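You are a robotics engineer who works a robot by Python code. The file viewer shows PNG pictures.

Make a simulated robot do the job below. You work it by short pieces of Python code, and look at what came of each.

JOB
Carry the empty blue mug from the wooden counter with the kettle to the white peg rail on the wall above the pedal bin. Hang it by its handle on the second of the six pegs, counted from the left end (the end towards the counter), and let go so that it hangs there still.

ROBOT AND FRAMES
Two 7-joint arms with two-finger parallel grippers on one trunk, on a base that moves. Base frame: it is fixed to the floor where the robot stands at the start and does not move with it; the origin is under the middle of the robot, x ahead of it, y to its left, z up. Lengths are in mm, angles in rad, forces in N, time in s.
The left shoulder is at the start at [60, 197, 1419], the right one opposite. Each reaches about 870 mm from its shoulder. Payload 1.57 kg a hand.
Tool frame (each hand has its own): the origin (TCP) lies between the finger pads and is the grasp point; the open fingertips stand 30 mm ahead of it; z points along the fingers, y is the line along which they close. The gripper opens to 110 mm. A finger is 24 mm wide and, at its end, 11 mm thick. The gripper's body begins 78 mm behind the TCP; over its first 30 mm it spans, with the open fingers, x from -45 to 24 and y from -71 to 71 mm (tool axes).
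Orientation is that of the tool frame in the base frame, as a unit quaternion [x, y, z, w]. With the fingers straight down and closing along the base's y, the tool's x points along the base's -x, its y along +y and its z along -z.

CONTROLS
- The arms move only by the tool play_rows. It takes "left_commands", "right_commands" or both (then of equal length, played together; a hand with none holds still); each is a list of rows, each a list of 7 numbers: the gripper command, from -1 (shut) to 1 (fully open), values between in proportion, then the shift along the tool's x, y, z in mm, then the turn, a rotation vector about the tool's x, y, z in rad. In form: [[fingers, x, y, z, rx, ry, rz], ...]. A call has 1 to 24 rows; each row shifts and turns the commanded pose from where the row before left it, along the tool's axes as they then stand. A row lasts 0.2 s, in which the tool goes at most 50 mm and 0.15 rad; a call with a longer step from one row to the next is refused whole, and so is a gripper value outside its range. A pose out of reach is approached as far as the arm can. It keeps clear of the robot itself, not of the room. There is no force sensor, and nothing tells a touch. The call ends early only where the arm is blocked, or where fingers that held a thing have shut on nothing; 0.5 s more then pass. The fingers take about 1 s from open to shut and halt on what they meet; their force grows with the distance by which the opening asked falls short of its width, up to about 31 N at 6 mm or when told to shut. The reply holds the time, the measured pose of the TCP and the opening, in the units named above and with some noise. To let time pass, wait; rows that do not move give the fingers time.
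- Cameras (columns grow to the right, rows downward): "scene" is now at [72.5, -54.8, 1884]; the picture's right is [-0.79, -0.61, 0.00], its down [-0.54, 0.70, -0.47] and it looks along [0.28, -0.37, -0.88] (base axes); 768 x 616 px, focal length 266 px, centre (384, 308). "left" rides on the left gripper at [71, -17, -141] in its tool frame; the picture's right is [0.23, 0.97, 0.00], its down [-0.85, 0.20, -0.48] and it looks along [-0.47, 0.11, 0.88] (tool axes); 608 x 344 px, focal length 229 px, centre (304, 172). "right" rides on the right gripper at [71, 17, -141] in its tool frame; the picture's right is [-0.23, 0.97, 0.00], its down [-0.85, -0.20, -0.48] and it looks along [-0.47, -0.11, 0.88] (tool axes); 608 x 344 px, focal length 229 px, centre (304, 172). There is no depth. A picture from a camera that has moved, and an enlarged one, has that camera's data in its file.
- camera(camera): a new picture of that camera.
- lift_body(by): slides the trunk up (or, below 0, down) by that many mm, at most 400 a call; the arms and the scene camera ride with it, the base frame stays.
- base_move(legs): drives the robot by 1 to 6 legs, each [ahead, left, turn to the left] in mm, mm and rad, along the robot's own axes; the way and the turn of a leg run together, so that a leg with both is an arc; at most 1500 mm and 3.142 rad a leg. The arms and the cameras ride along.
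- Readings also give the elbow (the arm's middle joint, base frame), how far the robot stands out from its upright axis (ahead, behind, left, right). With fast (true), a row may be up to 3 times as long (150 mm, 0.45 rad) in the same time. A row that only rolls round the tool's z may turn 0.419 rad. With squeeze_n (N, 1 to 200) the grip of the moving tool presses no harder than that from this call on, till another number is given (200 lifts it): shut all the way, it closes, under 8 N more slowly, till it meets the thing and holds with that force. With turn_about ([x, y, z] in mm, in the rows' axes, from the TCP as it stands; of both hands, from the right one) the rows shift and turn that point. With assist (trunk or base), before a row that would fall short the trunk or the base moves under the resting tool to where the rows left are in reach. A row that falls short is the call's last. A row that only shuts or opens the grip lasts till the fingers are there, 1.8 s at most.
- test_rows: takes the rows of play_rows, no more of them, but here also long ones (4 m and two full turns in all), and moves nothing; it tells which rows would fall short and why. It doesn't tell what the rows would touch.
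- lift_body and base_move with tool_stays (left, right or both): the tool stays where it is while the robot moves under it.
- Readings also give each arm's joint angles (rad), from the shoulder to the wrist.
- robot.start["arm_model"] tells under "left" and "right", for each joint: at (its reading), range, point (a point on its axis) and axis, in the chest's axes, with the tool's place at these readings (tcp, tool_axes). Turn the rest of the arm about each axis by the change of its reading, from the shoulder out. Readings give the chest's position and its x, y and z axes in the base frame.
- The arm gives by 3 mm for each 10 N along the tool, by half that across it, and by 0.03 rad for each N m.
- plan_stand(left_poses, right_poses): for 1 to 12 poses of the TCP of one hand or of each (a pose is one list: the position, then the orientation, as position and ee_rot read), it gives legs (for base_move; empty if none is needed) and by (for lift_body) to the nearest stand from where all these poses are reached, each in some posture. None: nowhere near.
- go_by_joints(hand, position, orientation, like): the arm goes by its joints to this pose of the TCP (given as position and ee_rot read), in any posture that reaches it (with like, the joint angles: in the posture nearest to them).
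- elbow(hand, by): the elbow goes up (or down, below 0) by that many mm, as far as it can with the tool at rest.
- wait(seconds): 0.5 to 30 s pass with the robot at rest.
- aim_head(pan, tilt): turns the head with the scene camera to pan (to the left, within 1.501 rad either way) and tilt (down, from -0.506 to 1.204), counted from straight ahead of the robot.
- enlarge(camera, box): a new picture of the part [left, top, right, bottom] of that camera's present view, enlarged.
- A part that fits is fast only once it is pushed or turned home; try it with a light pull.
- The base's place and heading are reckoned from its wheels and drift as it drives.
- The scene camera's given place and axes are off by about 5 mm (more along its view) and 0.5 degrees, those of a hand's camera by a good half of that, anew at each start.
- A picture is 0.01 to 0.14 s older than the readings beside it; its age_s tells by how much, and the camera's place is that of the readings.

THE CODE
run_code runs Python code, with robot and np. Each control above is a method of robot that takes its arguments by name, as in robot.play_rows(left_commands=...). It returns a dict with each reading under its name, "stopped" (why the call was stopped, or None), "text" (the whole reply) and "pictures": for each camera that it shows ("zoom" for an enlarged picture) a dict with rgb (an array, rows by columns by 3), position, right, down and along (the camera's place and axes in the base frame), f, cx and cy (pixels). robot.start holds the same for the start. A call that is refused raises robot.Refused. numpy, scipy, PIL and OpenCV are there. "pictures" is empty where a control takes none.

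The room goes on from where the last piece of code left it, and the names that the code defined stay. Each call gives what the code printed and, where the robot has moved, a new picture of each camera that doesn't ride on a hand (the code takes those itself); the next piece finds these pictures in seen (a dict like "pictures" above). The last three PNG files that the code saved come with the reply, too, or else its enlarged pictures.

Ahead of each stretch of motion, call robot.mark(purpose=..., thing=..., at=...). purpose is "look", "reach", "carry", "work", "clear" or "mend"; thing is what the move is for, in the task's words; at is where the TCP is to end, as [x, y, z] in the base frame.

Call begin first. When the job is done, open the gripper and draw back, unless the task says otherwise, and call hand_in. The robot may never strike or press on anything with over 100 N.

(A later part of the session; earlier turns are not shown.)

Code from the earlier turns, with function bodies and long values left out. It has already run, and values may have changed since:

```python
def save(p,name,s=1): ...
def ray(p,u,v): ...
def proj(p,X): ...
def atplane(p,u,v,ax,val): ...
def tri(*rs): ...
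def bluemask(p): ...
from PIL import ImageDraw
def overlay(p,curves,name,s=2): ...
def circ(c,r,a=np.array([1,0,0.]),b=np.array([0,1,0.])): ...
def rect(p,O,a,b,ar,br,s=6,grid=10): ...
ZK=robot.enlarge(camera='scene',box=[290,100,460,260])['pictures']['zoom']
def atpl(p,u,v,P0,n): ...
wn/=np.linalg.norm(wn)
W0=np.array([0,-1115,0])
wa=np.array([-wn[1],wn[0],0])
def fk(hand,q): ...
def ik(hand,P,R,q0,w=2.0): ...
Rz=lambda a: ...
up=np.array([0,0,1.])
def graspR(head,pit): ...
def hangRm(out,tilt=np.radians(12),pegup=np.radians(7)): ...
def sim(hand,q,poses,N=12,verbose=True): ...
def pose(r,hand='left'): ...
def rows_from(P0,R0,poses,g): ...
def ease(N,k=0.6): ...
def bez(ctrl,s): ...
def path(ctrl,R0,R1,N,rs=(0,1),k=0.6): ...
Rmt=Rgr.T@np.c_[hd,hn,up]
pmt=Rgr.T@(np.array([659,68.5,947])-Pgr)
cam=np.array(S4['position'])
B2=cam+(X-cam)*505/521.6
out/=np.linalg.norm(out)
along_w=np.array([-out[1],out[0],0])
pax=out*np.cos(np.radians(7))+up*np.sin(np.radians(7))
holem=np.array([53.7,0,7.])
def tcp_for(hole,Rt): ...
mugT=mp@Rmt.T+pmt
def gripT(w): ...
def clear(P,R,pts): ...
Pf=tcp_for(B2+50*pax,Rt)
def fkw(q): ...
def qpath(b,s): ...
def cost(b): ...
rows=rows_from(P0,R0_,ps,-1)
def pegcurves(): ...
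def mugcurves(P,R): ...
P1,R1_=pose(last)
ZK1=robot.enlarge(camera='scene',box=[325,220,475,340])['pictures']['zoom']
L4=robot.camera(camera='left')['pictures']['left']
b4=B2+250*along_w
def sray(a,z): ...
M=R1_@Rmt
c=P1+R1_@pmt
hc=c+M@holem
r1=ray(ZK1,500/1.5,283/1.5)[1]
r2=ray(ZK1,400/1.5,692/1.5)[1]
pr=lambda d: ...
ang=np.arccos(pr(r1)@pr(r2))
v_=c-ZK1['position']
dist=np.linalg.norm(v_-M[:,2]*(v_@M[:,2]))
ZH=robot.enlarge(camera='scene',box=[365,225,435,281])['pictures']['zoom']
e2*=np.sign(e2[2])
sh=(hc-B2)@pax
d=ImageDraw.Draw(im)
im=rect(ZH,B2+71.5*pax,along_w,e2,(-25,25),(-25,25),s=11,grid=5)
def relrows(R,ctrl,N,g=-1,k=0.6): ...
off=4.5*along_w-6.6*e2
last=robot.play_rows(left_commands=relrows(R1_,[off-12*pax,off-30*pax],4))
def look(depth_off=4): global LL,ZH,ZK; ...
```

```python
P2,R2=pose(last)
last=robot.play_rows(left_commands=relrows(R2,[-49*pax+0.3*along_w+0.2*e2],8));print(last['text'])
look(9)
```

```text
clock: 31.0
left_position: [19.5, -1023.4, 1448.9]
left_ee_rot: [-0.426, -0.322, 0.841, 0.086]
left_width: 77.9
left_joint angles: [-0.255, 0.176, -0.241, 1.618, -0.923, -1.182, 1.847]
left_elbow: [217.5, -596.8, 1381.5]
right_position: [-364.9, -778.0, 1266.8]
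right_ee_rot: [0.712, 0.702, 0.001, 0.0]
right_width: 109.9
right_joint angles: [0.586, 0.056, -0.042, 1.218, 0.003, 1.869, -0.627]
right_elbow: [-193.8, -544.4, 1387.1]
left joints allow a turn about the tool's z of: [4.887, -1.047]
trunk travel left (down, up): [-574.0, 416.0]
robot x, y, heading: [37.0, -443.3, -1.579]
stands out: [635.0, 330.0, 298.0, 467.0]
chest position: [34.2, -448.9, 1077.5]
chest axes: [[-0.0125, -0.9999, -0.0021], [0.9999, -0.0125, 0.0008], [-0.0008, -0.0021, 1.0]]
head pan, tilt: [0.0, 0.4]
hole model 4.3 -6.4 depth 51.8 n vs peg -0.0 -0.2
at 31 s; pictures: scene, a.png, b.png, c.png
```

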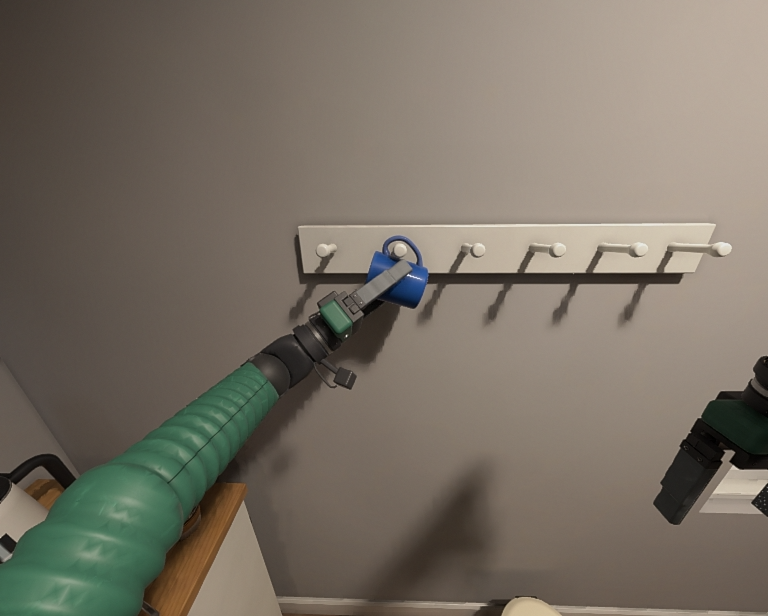

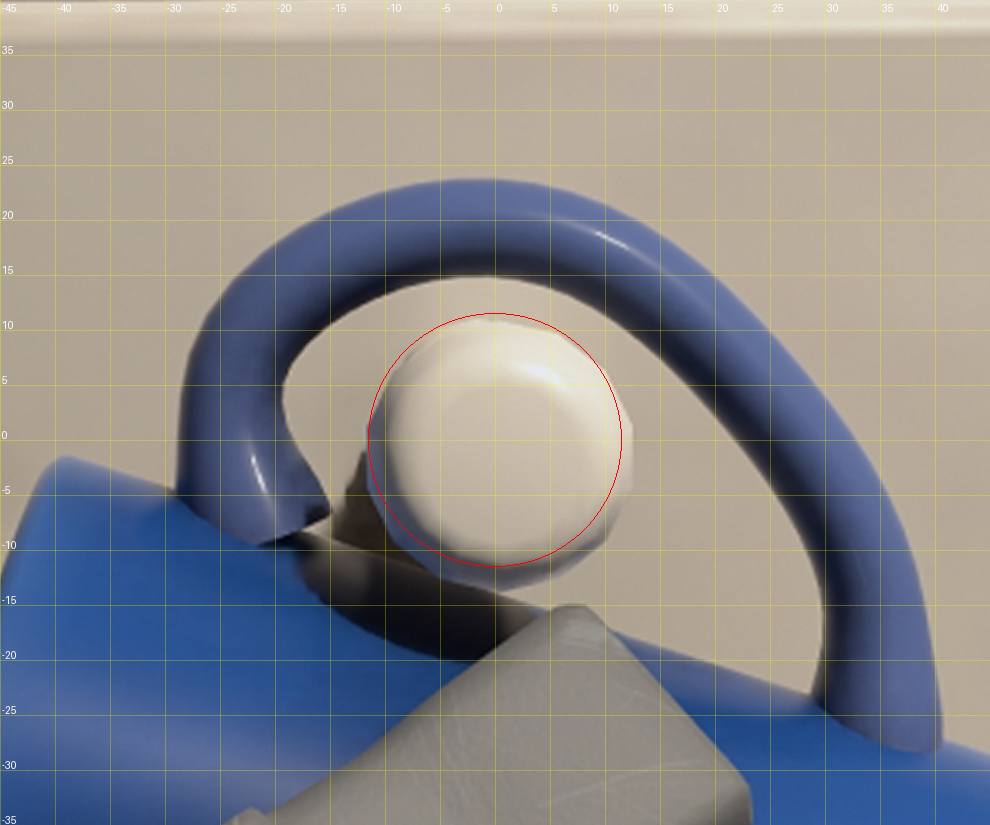

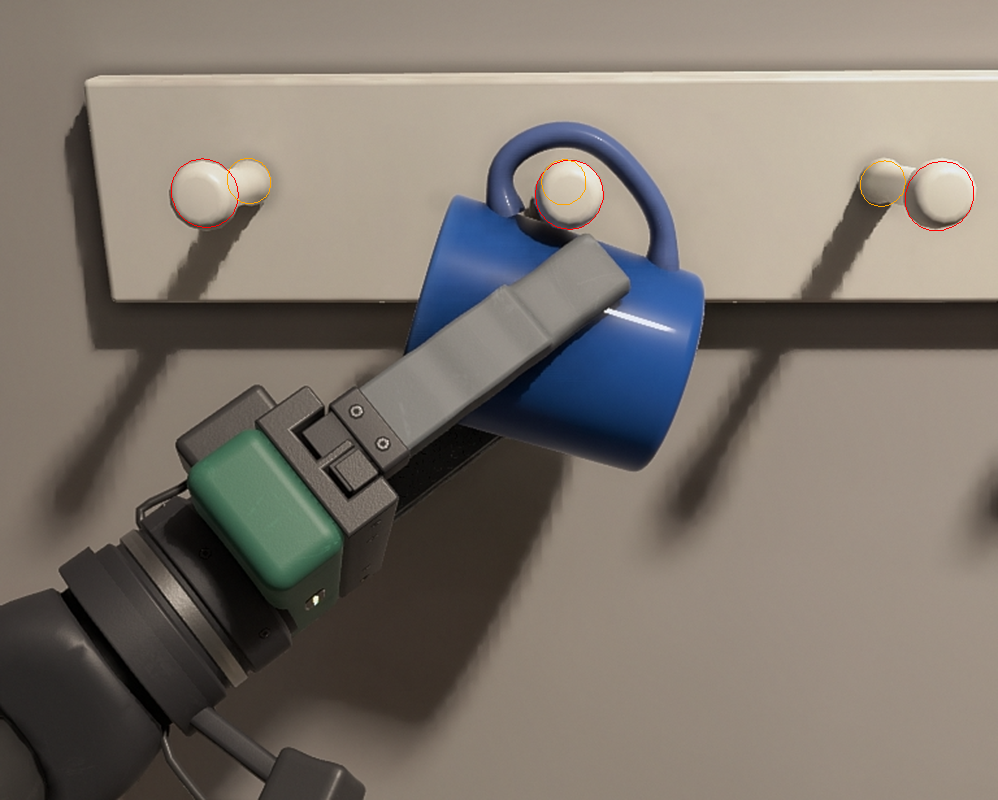

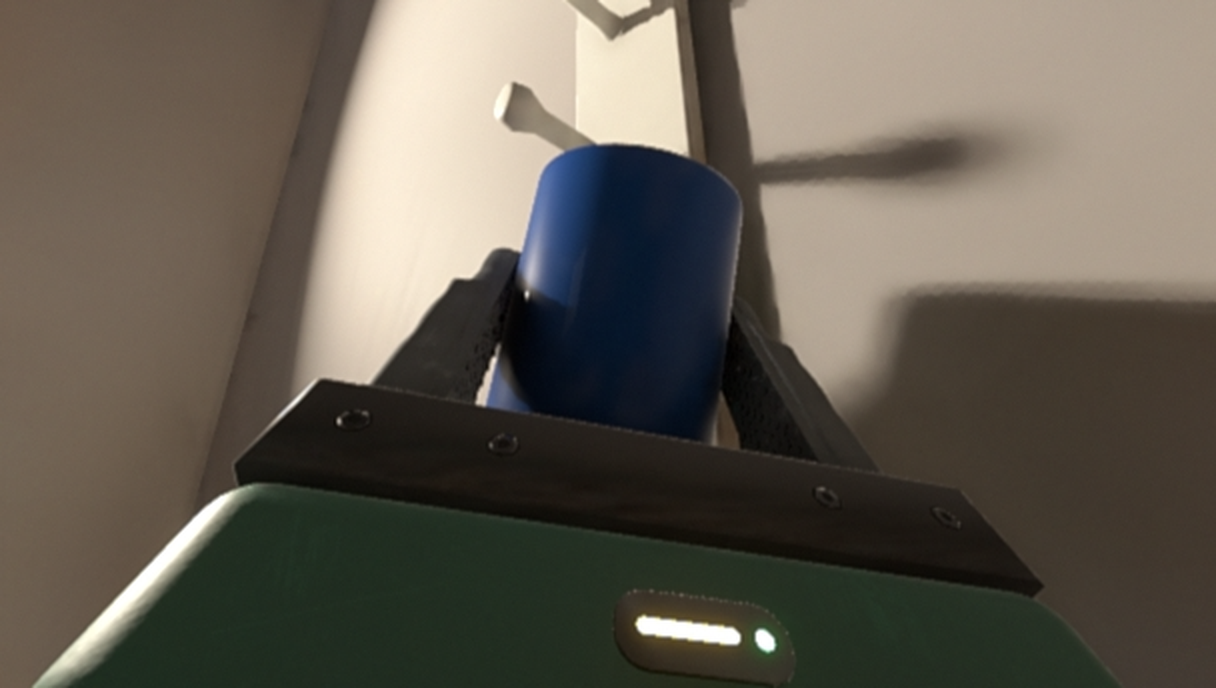

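```python
P3,R3=pose(last)
M=R3@Rmt;hc=P3+R3@pmt+M@holem;top=hc+14*e2
Q=hangRm(out,np.radians(17),np.radians(0.7))@hangRm(out,np.radians(17)).T
Rn=Q@R3;Pn=top+Q@(P3-top)-8.3*e2+1.2*along_w
print(Pn-P3,clear(Pn+9*out,Rn,mugT),clear(Pn+9*out,Rn,gripT(98)))
rows=rows_from(P3,R3,path([P3,Pn],R3,Rn,5),-1)
robot.mark(purpose='carry',thing='blue mug onto the second peg',at=[float(x) for x in Pn])
last=robot.play_rows(left_commands=rows);print(last['text']);print(Pn)
look(9)
```

```text
[-1.484 -7.088 -9.57 ] [12. 77. -1. 78.] [ 10.  76.  21. 103.]
clock: 32.3
left_position: [18.7, -1031.2, 1440.1]
left_ee_rot: [-0.426, -0.277, 0.859, 0.065]
left_width: 77.9
left_joint angles: [-0.244, 0.248, -0.237, 1.597, -0.86, -1.281, 1.721]
left_elbow: [210.8, -618.7, 1372.3]
right_position: [-364.9, -778.0, 1266.8]
right_ee_rot: [0.712, 0.702, 0.001, 0.0]
right_width: 109.9
right_joint angles: [0.586, 0.056, -0.042, 1.218, 0.003, 1.868, -0.628]
right_elbow: [-193.8, -544.4, 1387.1]
left joints allow a turn about the tool's z of: [4.712, -1.222]
trunk travel left (down, up): [-574.0, 416.0]
robot x, y, heading: [37.0, -443.3, -1.579]
stands out: [643.0, 330.0, 298.0, 467.0]
chest position: [34.2, -448.9, 1077.6]
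chest axes: [[-0.0125, -0.9999, -0.0021], [0.9999, -0.0125, 0.0007], [-0.0007, -0.0021, 1.0]]
head pan, tilt: [0.0, 0.4]
[   18.016 -1030.488  1439.33 ]
hole model 4.4 -13.6 depth 49.4 n vs peg -0.0 -6.2
at 32 s; pictures: scene, a.png, b.png, c.png
```

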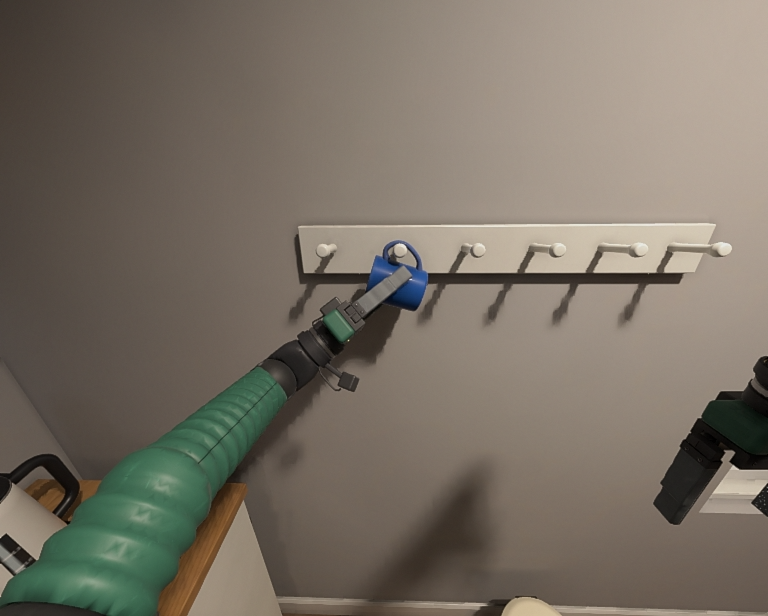

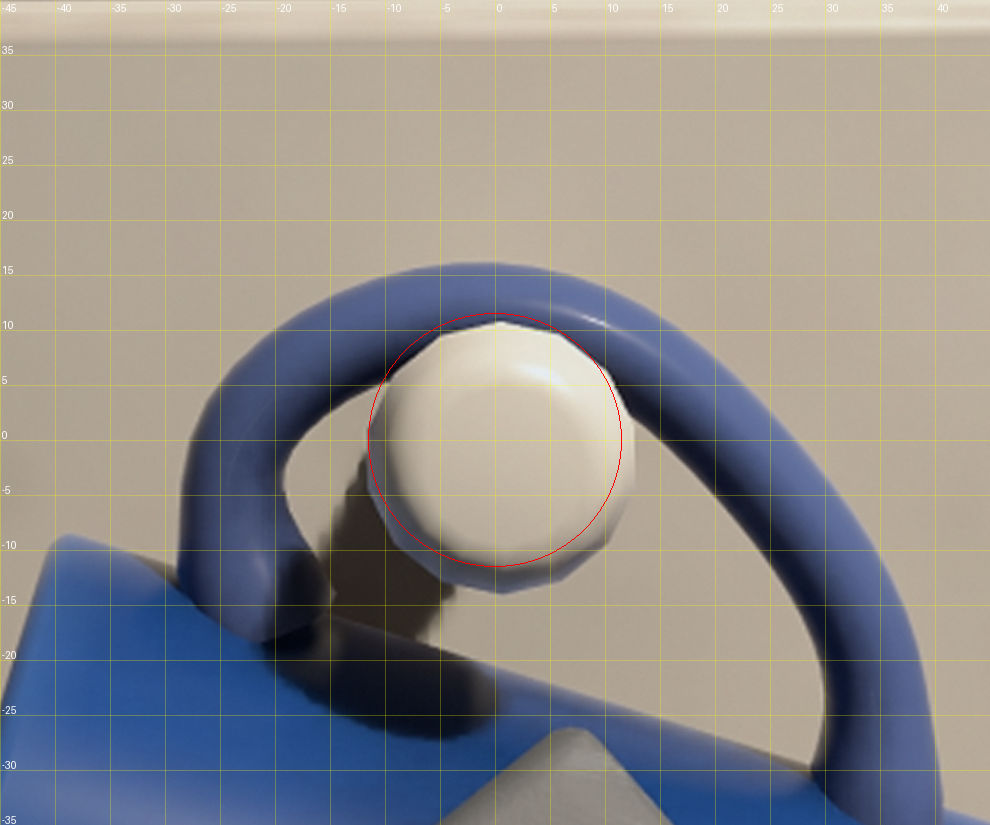

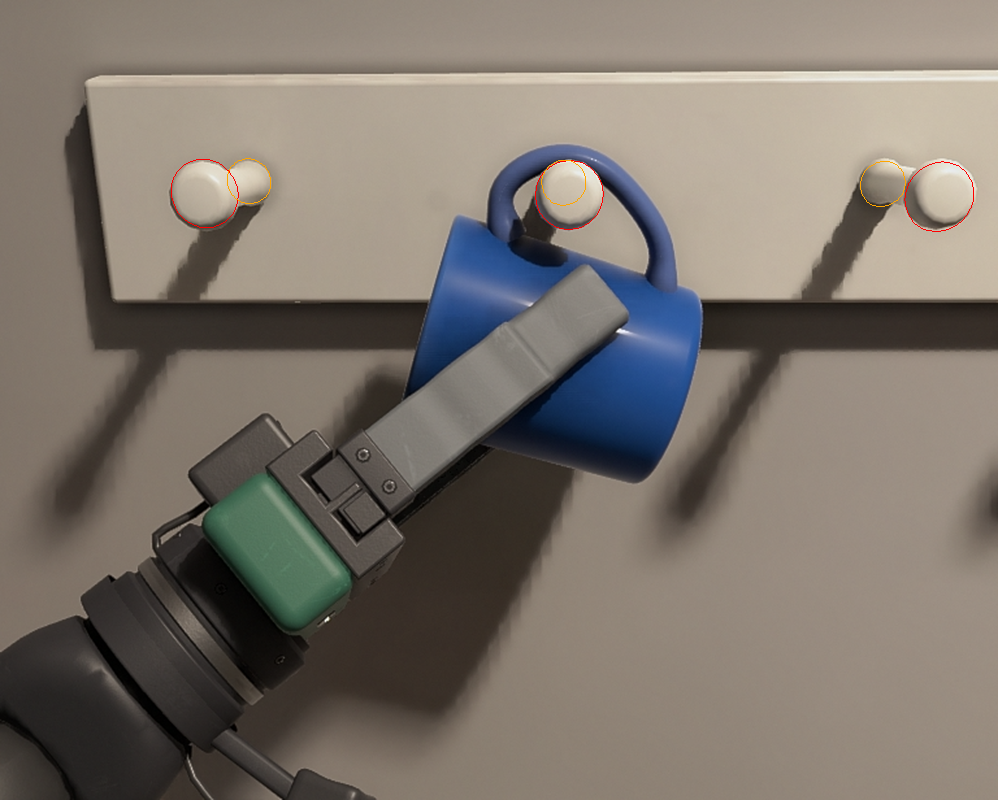

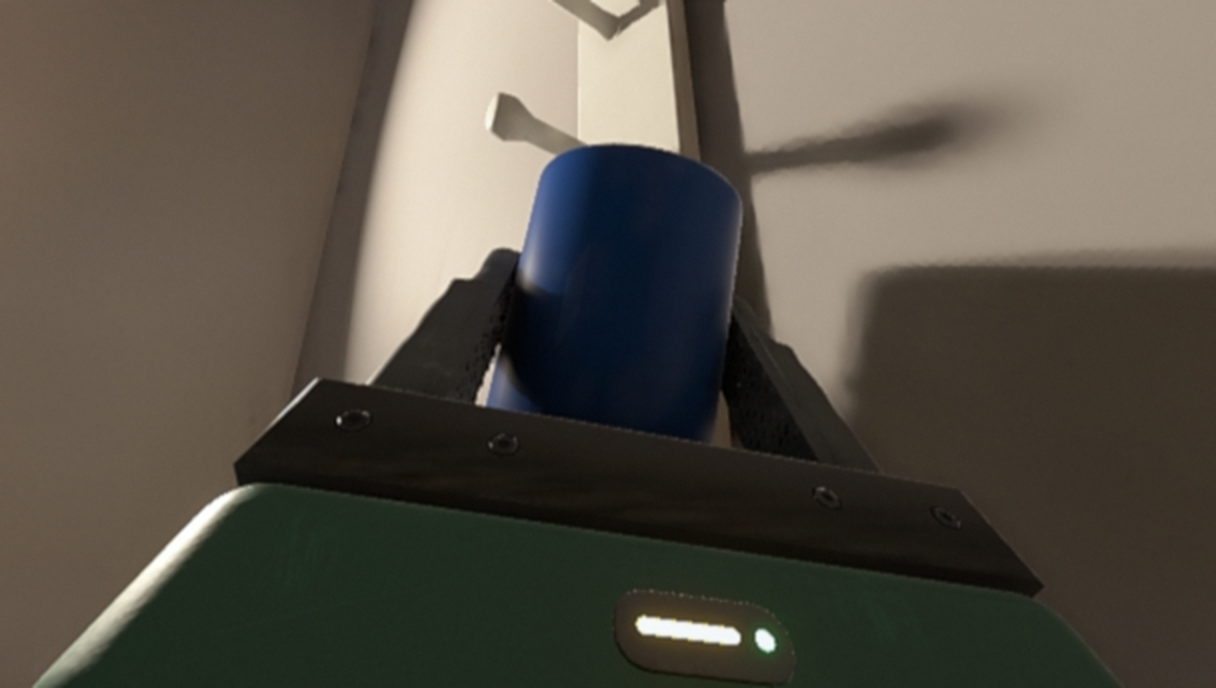

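```python
P4,R4=pose(last)
Pend=P4-125*R4[:,2]+35*out-25*up
robot.mark(purpose='clear',thing='blue mug',at=[float(x) for x in Pend])
last=robot.play_rows(left_commands=[[0.75,0,0,0,0,0,0]]);print(last['text'])
look(9)
P4,R4=pose(last)
ps=path([P4,P4-105*R4[:,2],Pend],R4,R4,9,k=0.7)
gs=[0.75]*5+[1]*4
rows=rows_from(P4,R4,ps,gs)
print(np.cumsum(np.array(rows)[:,1:4],0))
print(robot.test_rows(left_commands=rows)['text'])
```

```text
clock: 32.8
left_position: [20.2, -1030.8, 1439.4]
left_ee_rot: [-0.425, -0.275, 0.86, 0.063]
left_width: 96.8
left_joint angles: [-0.244, 0.251, -0.237, 1.6, -0.855, -1.29, 1.71]
left_elbow: [208.6, -618.7, 1371.0]
right_position: [-365.0, -777.6, 1266.8]
right_ee_rot: [0.712, 0.702, 0.001, 0.0]
right_width: 109.9
right_joint angles: [0.586, 0.056, -0.042, 1.218, 0.003, 1.869, -0.627]
right_elbow: [-193.8, -544.4, 1387.1]
left joints allow a turn about the tool's z of: [4.712, -1.222]
trunk travel left (down, up): [-574.0, 416.0]
robot x, y, heading: [37.0, -443.3, -1.579]
stands out: [650.0, 330.0, 298.0, 467.0]
chest position: [34.2, -448.5, 1077.5]
chest axes: [[-0.0126, -0.9999, -0.0017], [0.9999, -0.0126, 0.0008], [-0.0008, -0.0017, 1.0]]
head pan, tilt: [0.0, 0.4]
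hole model 2.8 -14.3 depth 50.1 n vs peg 0.1 -6.5
[[   0.084   -0.049  -11.259]
 [   0.626   -0.366  -29.9  ]
 [   2.147   -1.254  -53.308]
 [   5.069   -2.961  -78.25 ]
 [   9.466   -5.53  -101.68 ]
 [  14.922   -8.717 -121.38 ]
 [  20.582  -12.023 -136.227]
 [  25.383  -14.827 -146.057]
 [  28.39   -16.584 -151.269]]
every row is in reach
at 33 s; pictures: scene, a.png, b.png, c.png
```

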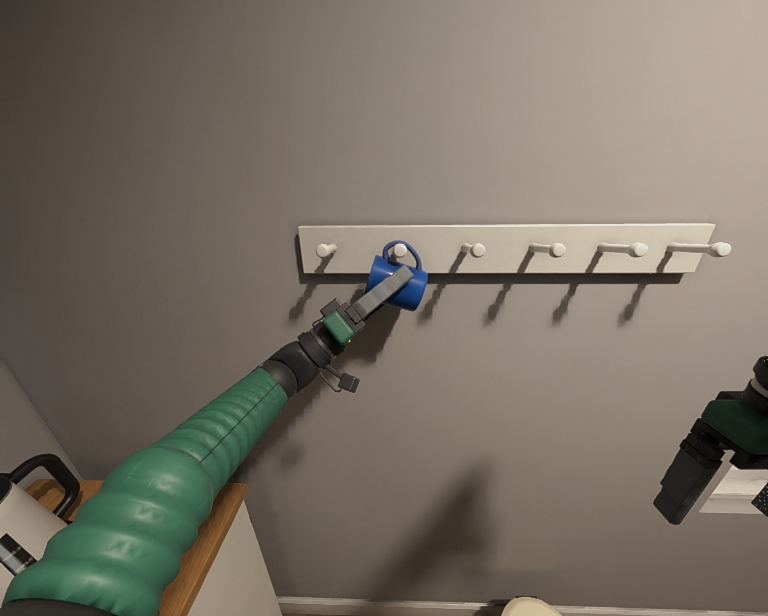

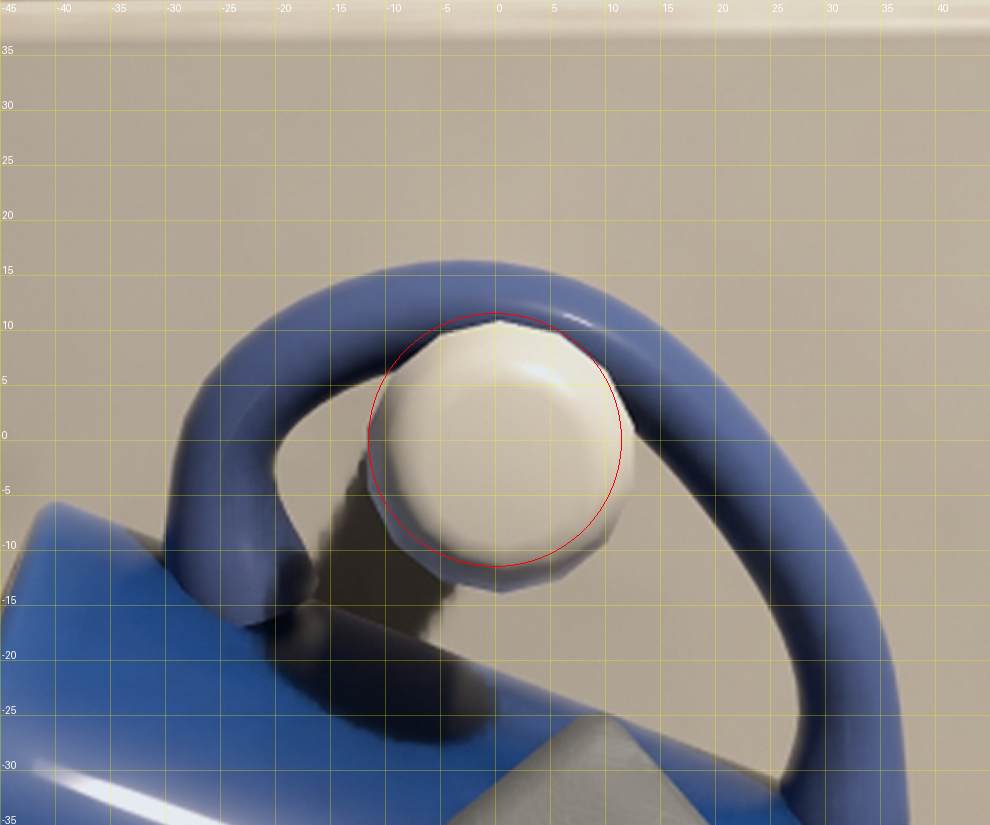

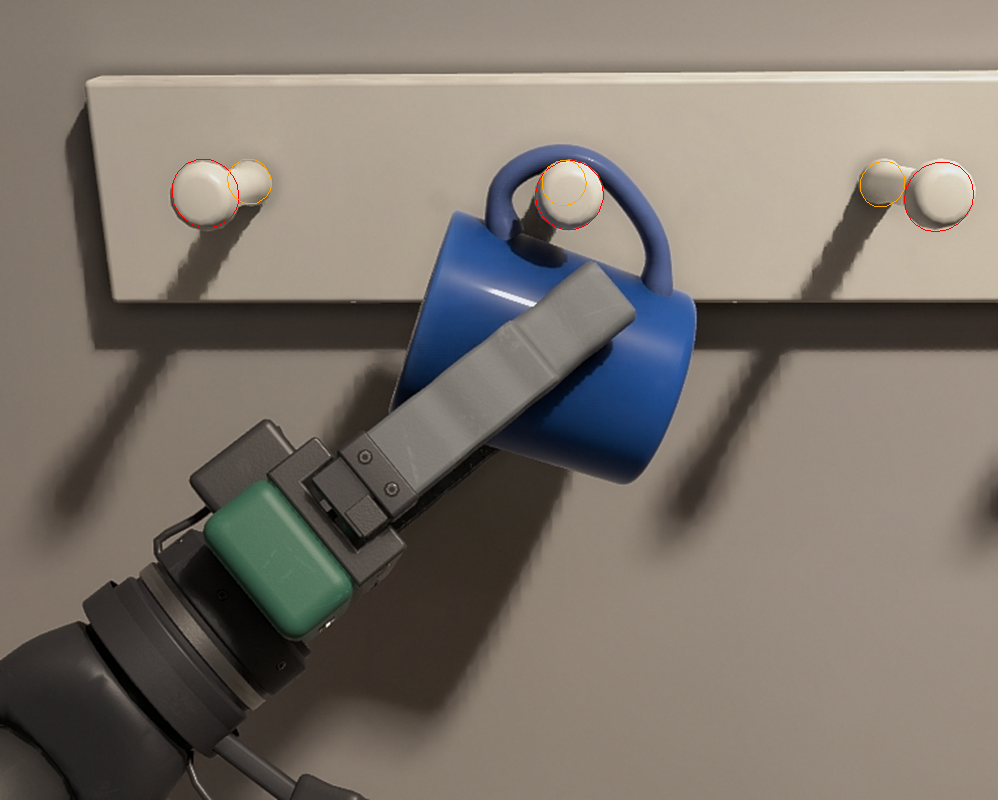

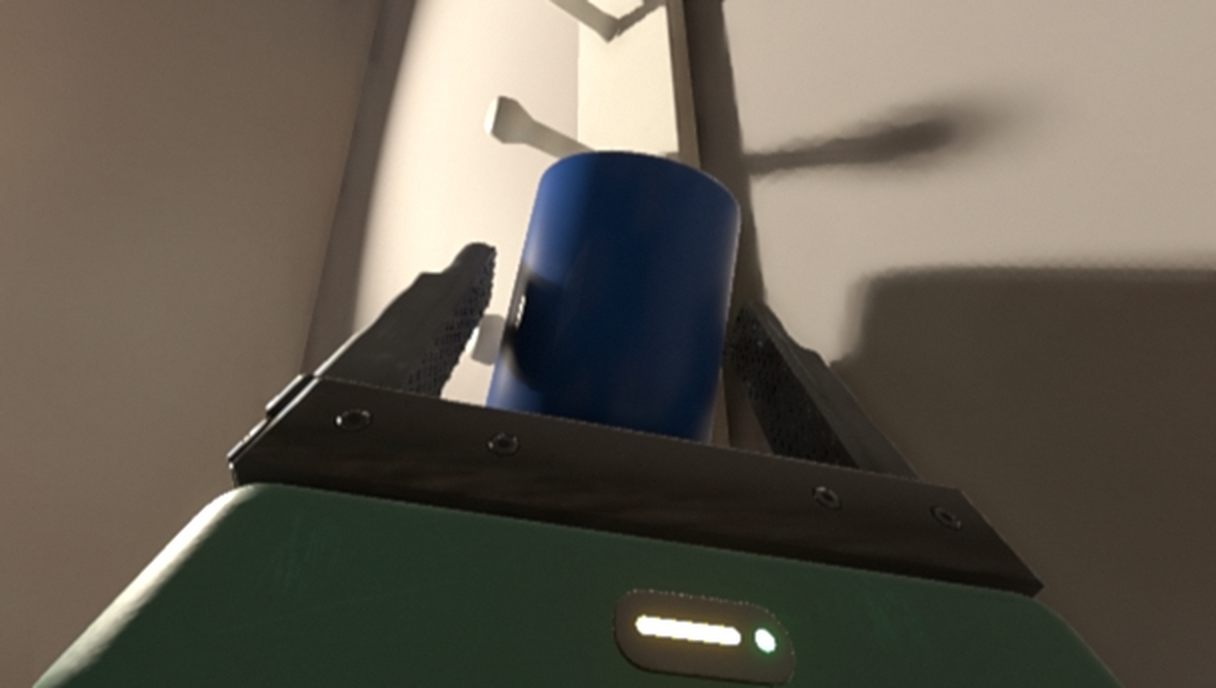

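```python
last=robot.play_rows(left_commands=rows);print(last['text'])
def cen():
    r=robot.enlarge(camera='scene',box=[340,225,460,321]);p=r['pictures']['zoom']
    m=bluemask(p);ys,xs=np.nonzero(m);return r.get('clock'),round(xs.mean(),2),round(ys.mean(),2),len(xs)
import time
for i in range(7):
    print(cen());time.sleep(0.05)
look(9)
```

```text
clock: 35.4
left_position: [115.8, -942.4, 1355.3]
left_ee_rot: [-0.425, -0.275, 0.86, 0.065]
left_width: 109.5
left_joint angles: [-0.093, 0.094, -0.332, 2.086, -0.979, -1.669, 1.576]
left_elbow: [237.4, -575.2, 1385.4]
right_position: [-364.6, -777.7, 1266.9]
right_ee_rot: [0.712, 0.702, 0.001, 0.0]
right_width: 109.9
right_joint angles: [0.586, 0.058, -0.042, 1.216, 0.003, 1.869, -0.627]
right_elbow: [-194.6, -548.6, 1385.9]
left joints allow a turn about the tool's z of: [4.538, -1.396]
trunk travel left (down, up): [-574.0, 416.0]
robot x, y, heading: [37.0, -443.2, -1.579]
stands out: [567.0, 330.0, 327.0, 467.0]
chest position: [34.9, -448.7, 1077.7]
chest axes: [[-0.0125, -0.9999, -0.0015], [0.9999, -0.0125, 0.0005], [-0.0005, -0.0015, 1.0]]
head pan, tilt: [0.0, 0.4]
(None, np.float64(359.94), np.float64(353.73), 108359)
(None, np.float64(359.92), np.float64(353.73), 108375)
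(None, np.float64(359.88), np.float64(353.79), 108397)
(None, np.float64(359.91), np.float64(353.75), 108373)
(None, np.float64(359.92), np.float64(353.76), 108358)
(None, np.float64(359.92), np.float64(353.76), 108388)
(None, np.float64(359.91), np.float64(353.77), 108366)
hole model -89.2 -109.0 depth 131.3 n vs peg -0.1 -6.5
at 35 s; pictures: scene, a.png, b.png, c.png
```

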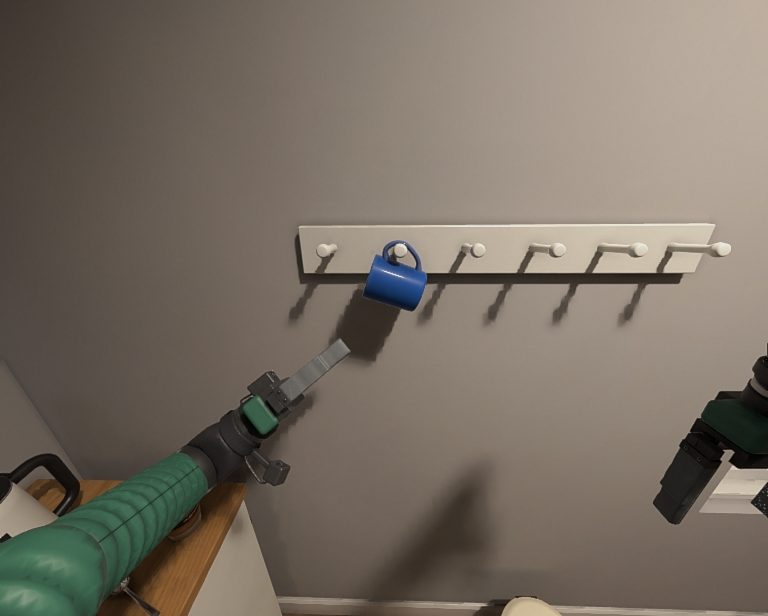

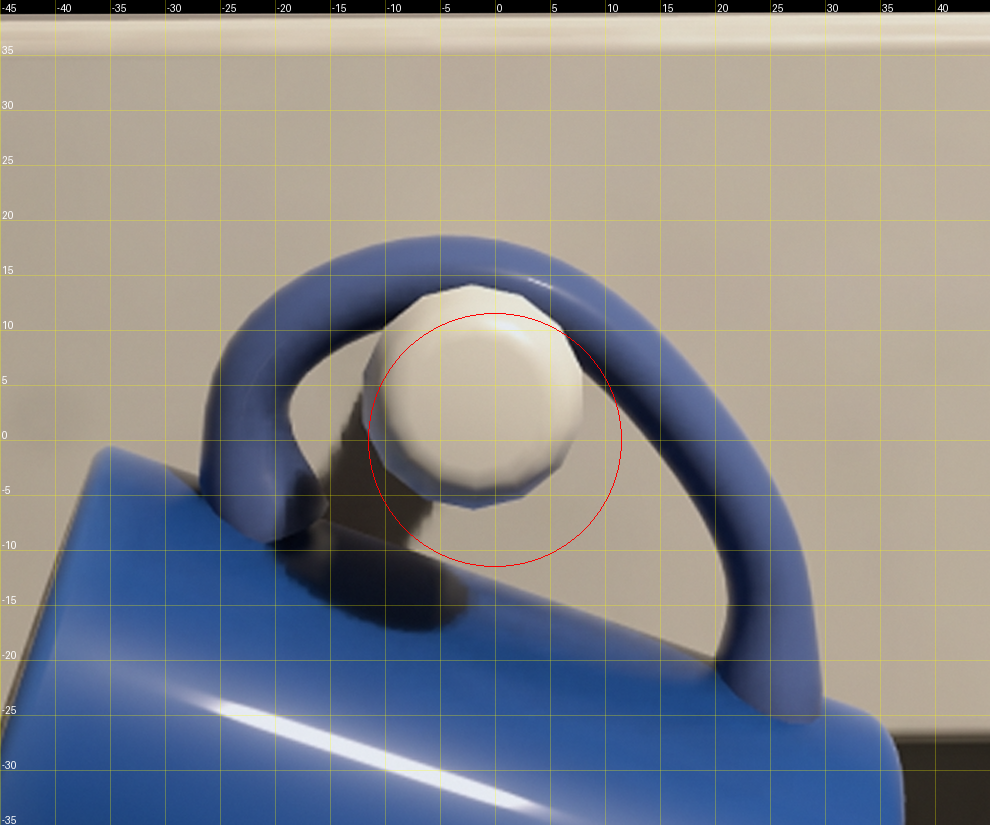

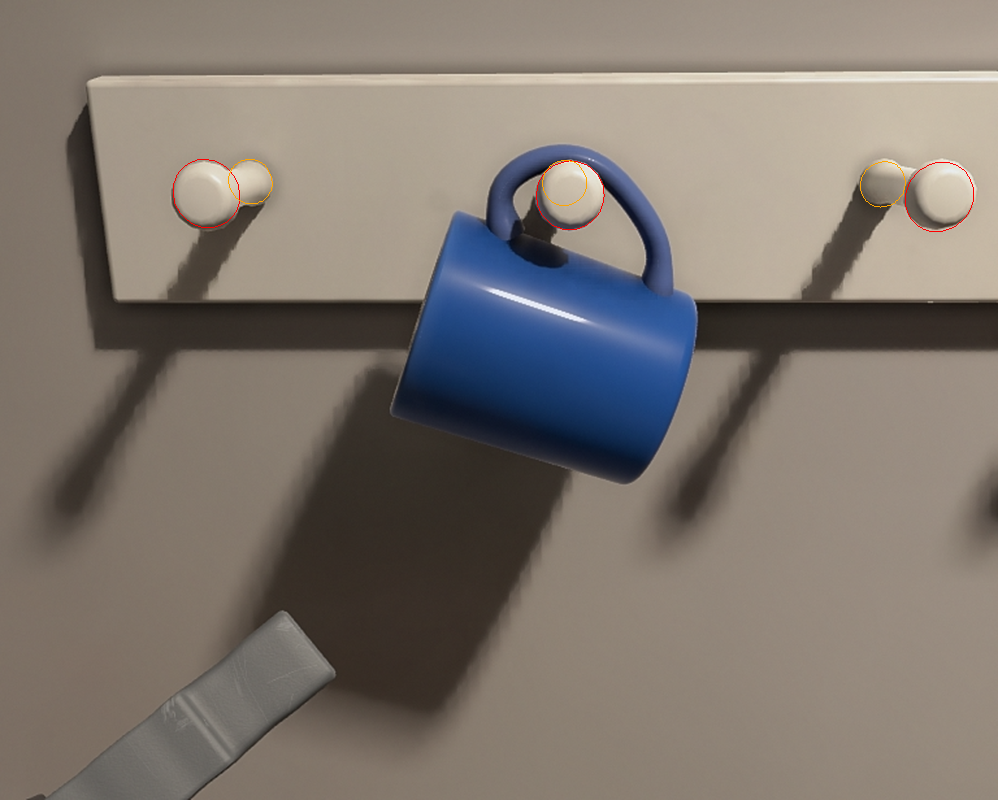

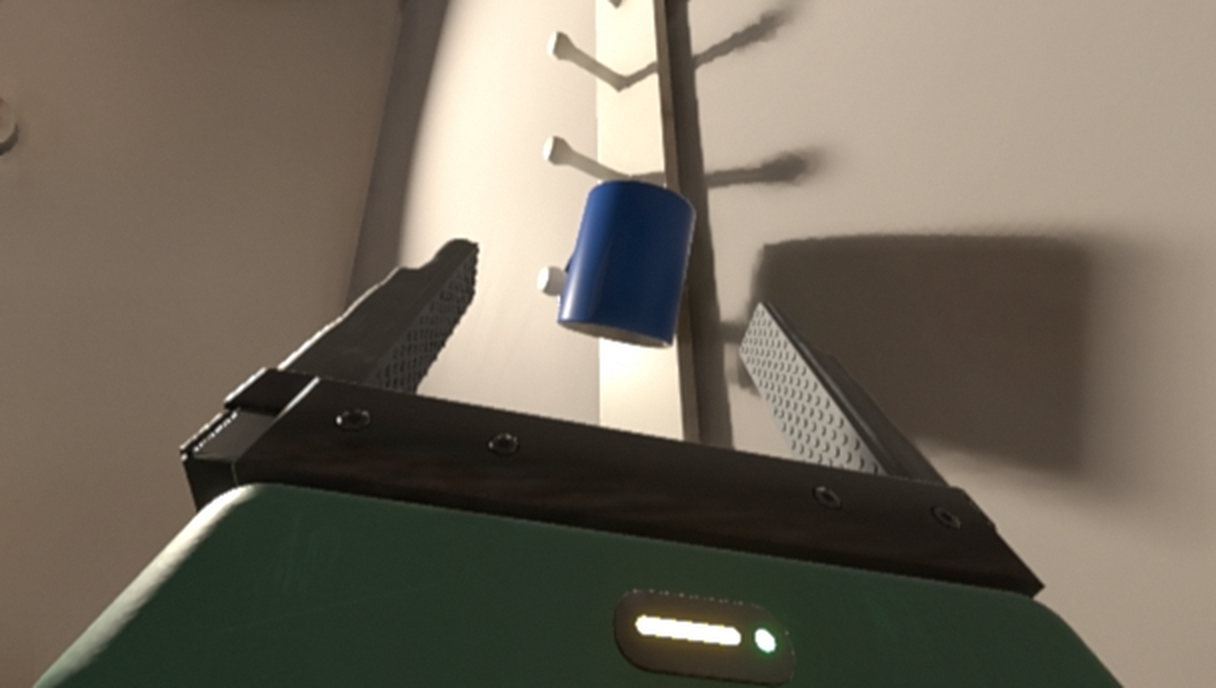

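```python
print(cen());r=robot.wait(seconds=2);print(r['clock'],cen())
```

```text
(None, np.float64(359.9), np.float64(353.76), 108391)
37.4 (None, np.float64(360.0), np.float64(353.85), 108296)
at 37 s; pictures: scene, 090_zoom.png, 092_zoom.png
```

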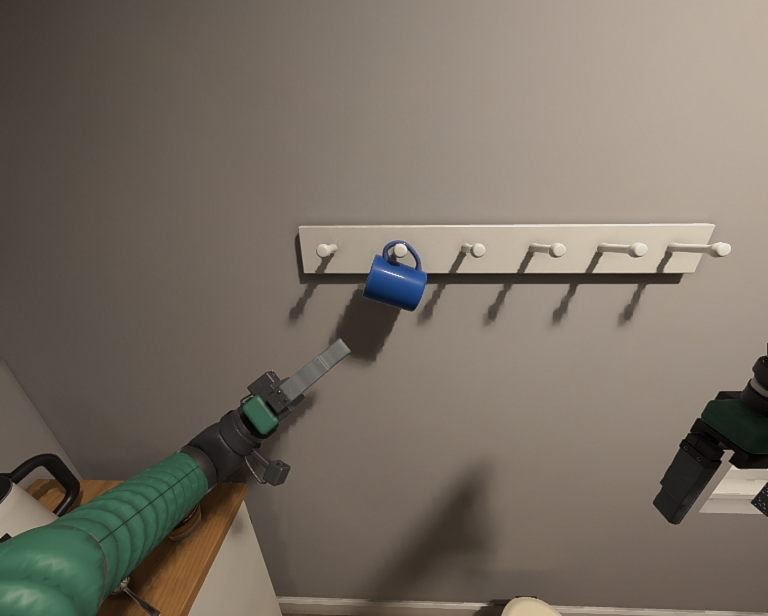

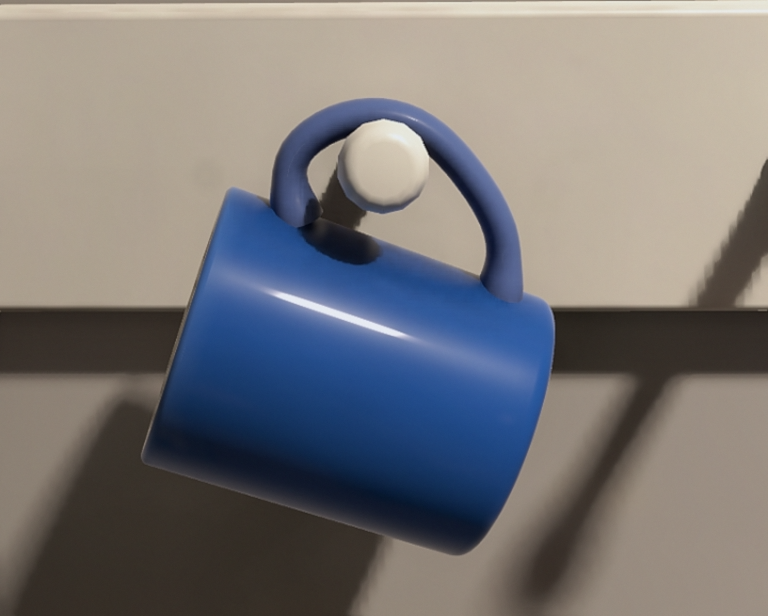

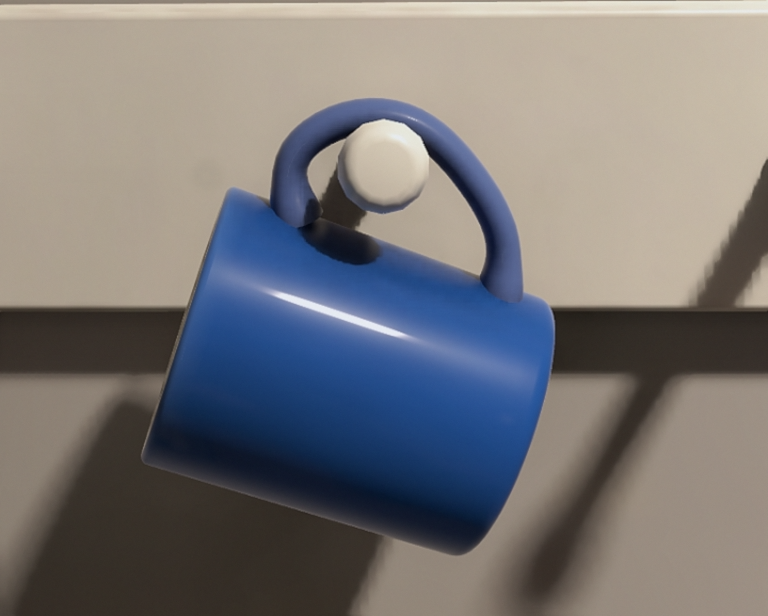

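Request:
hand_in()

```text
Handed in.
```

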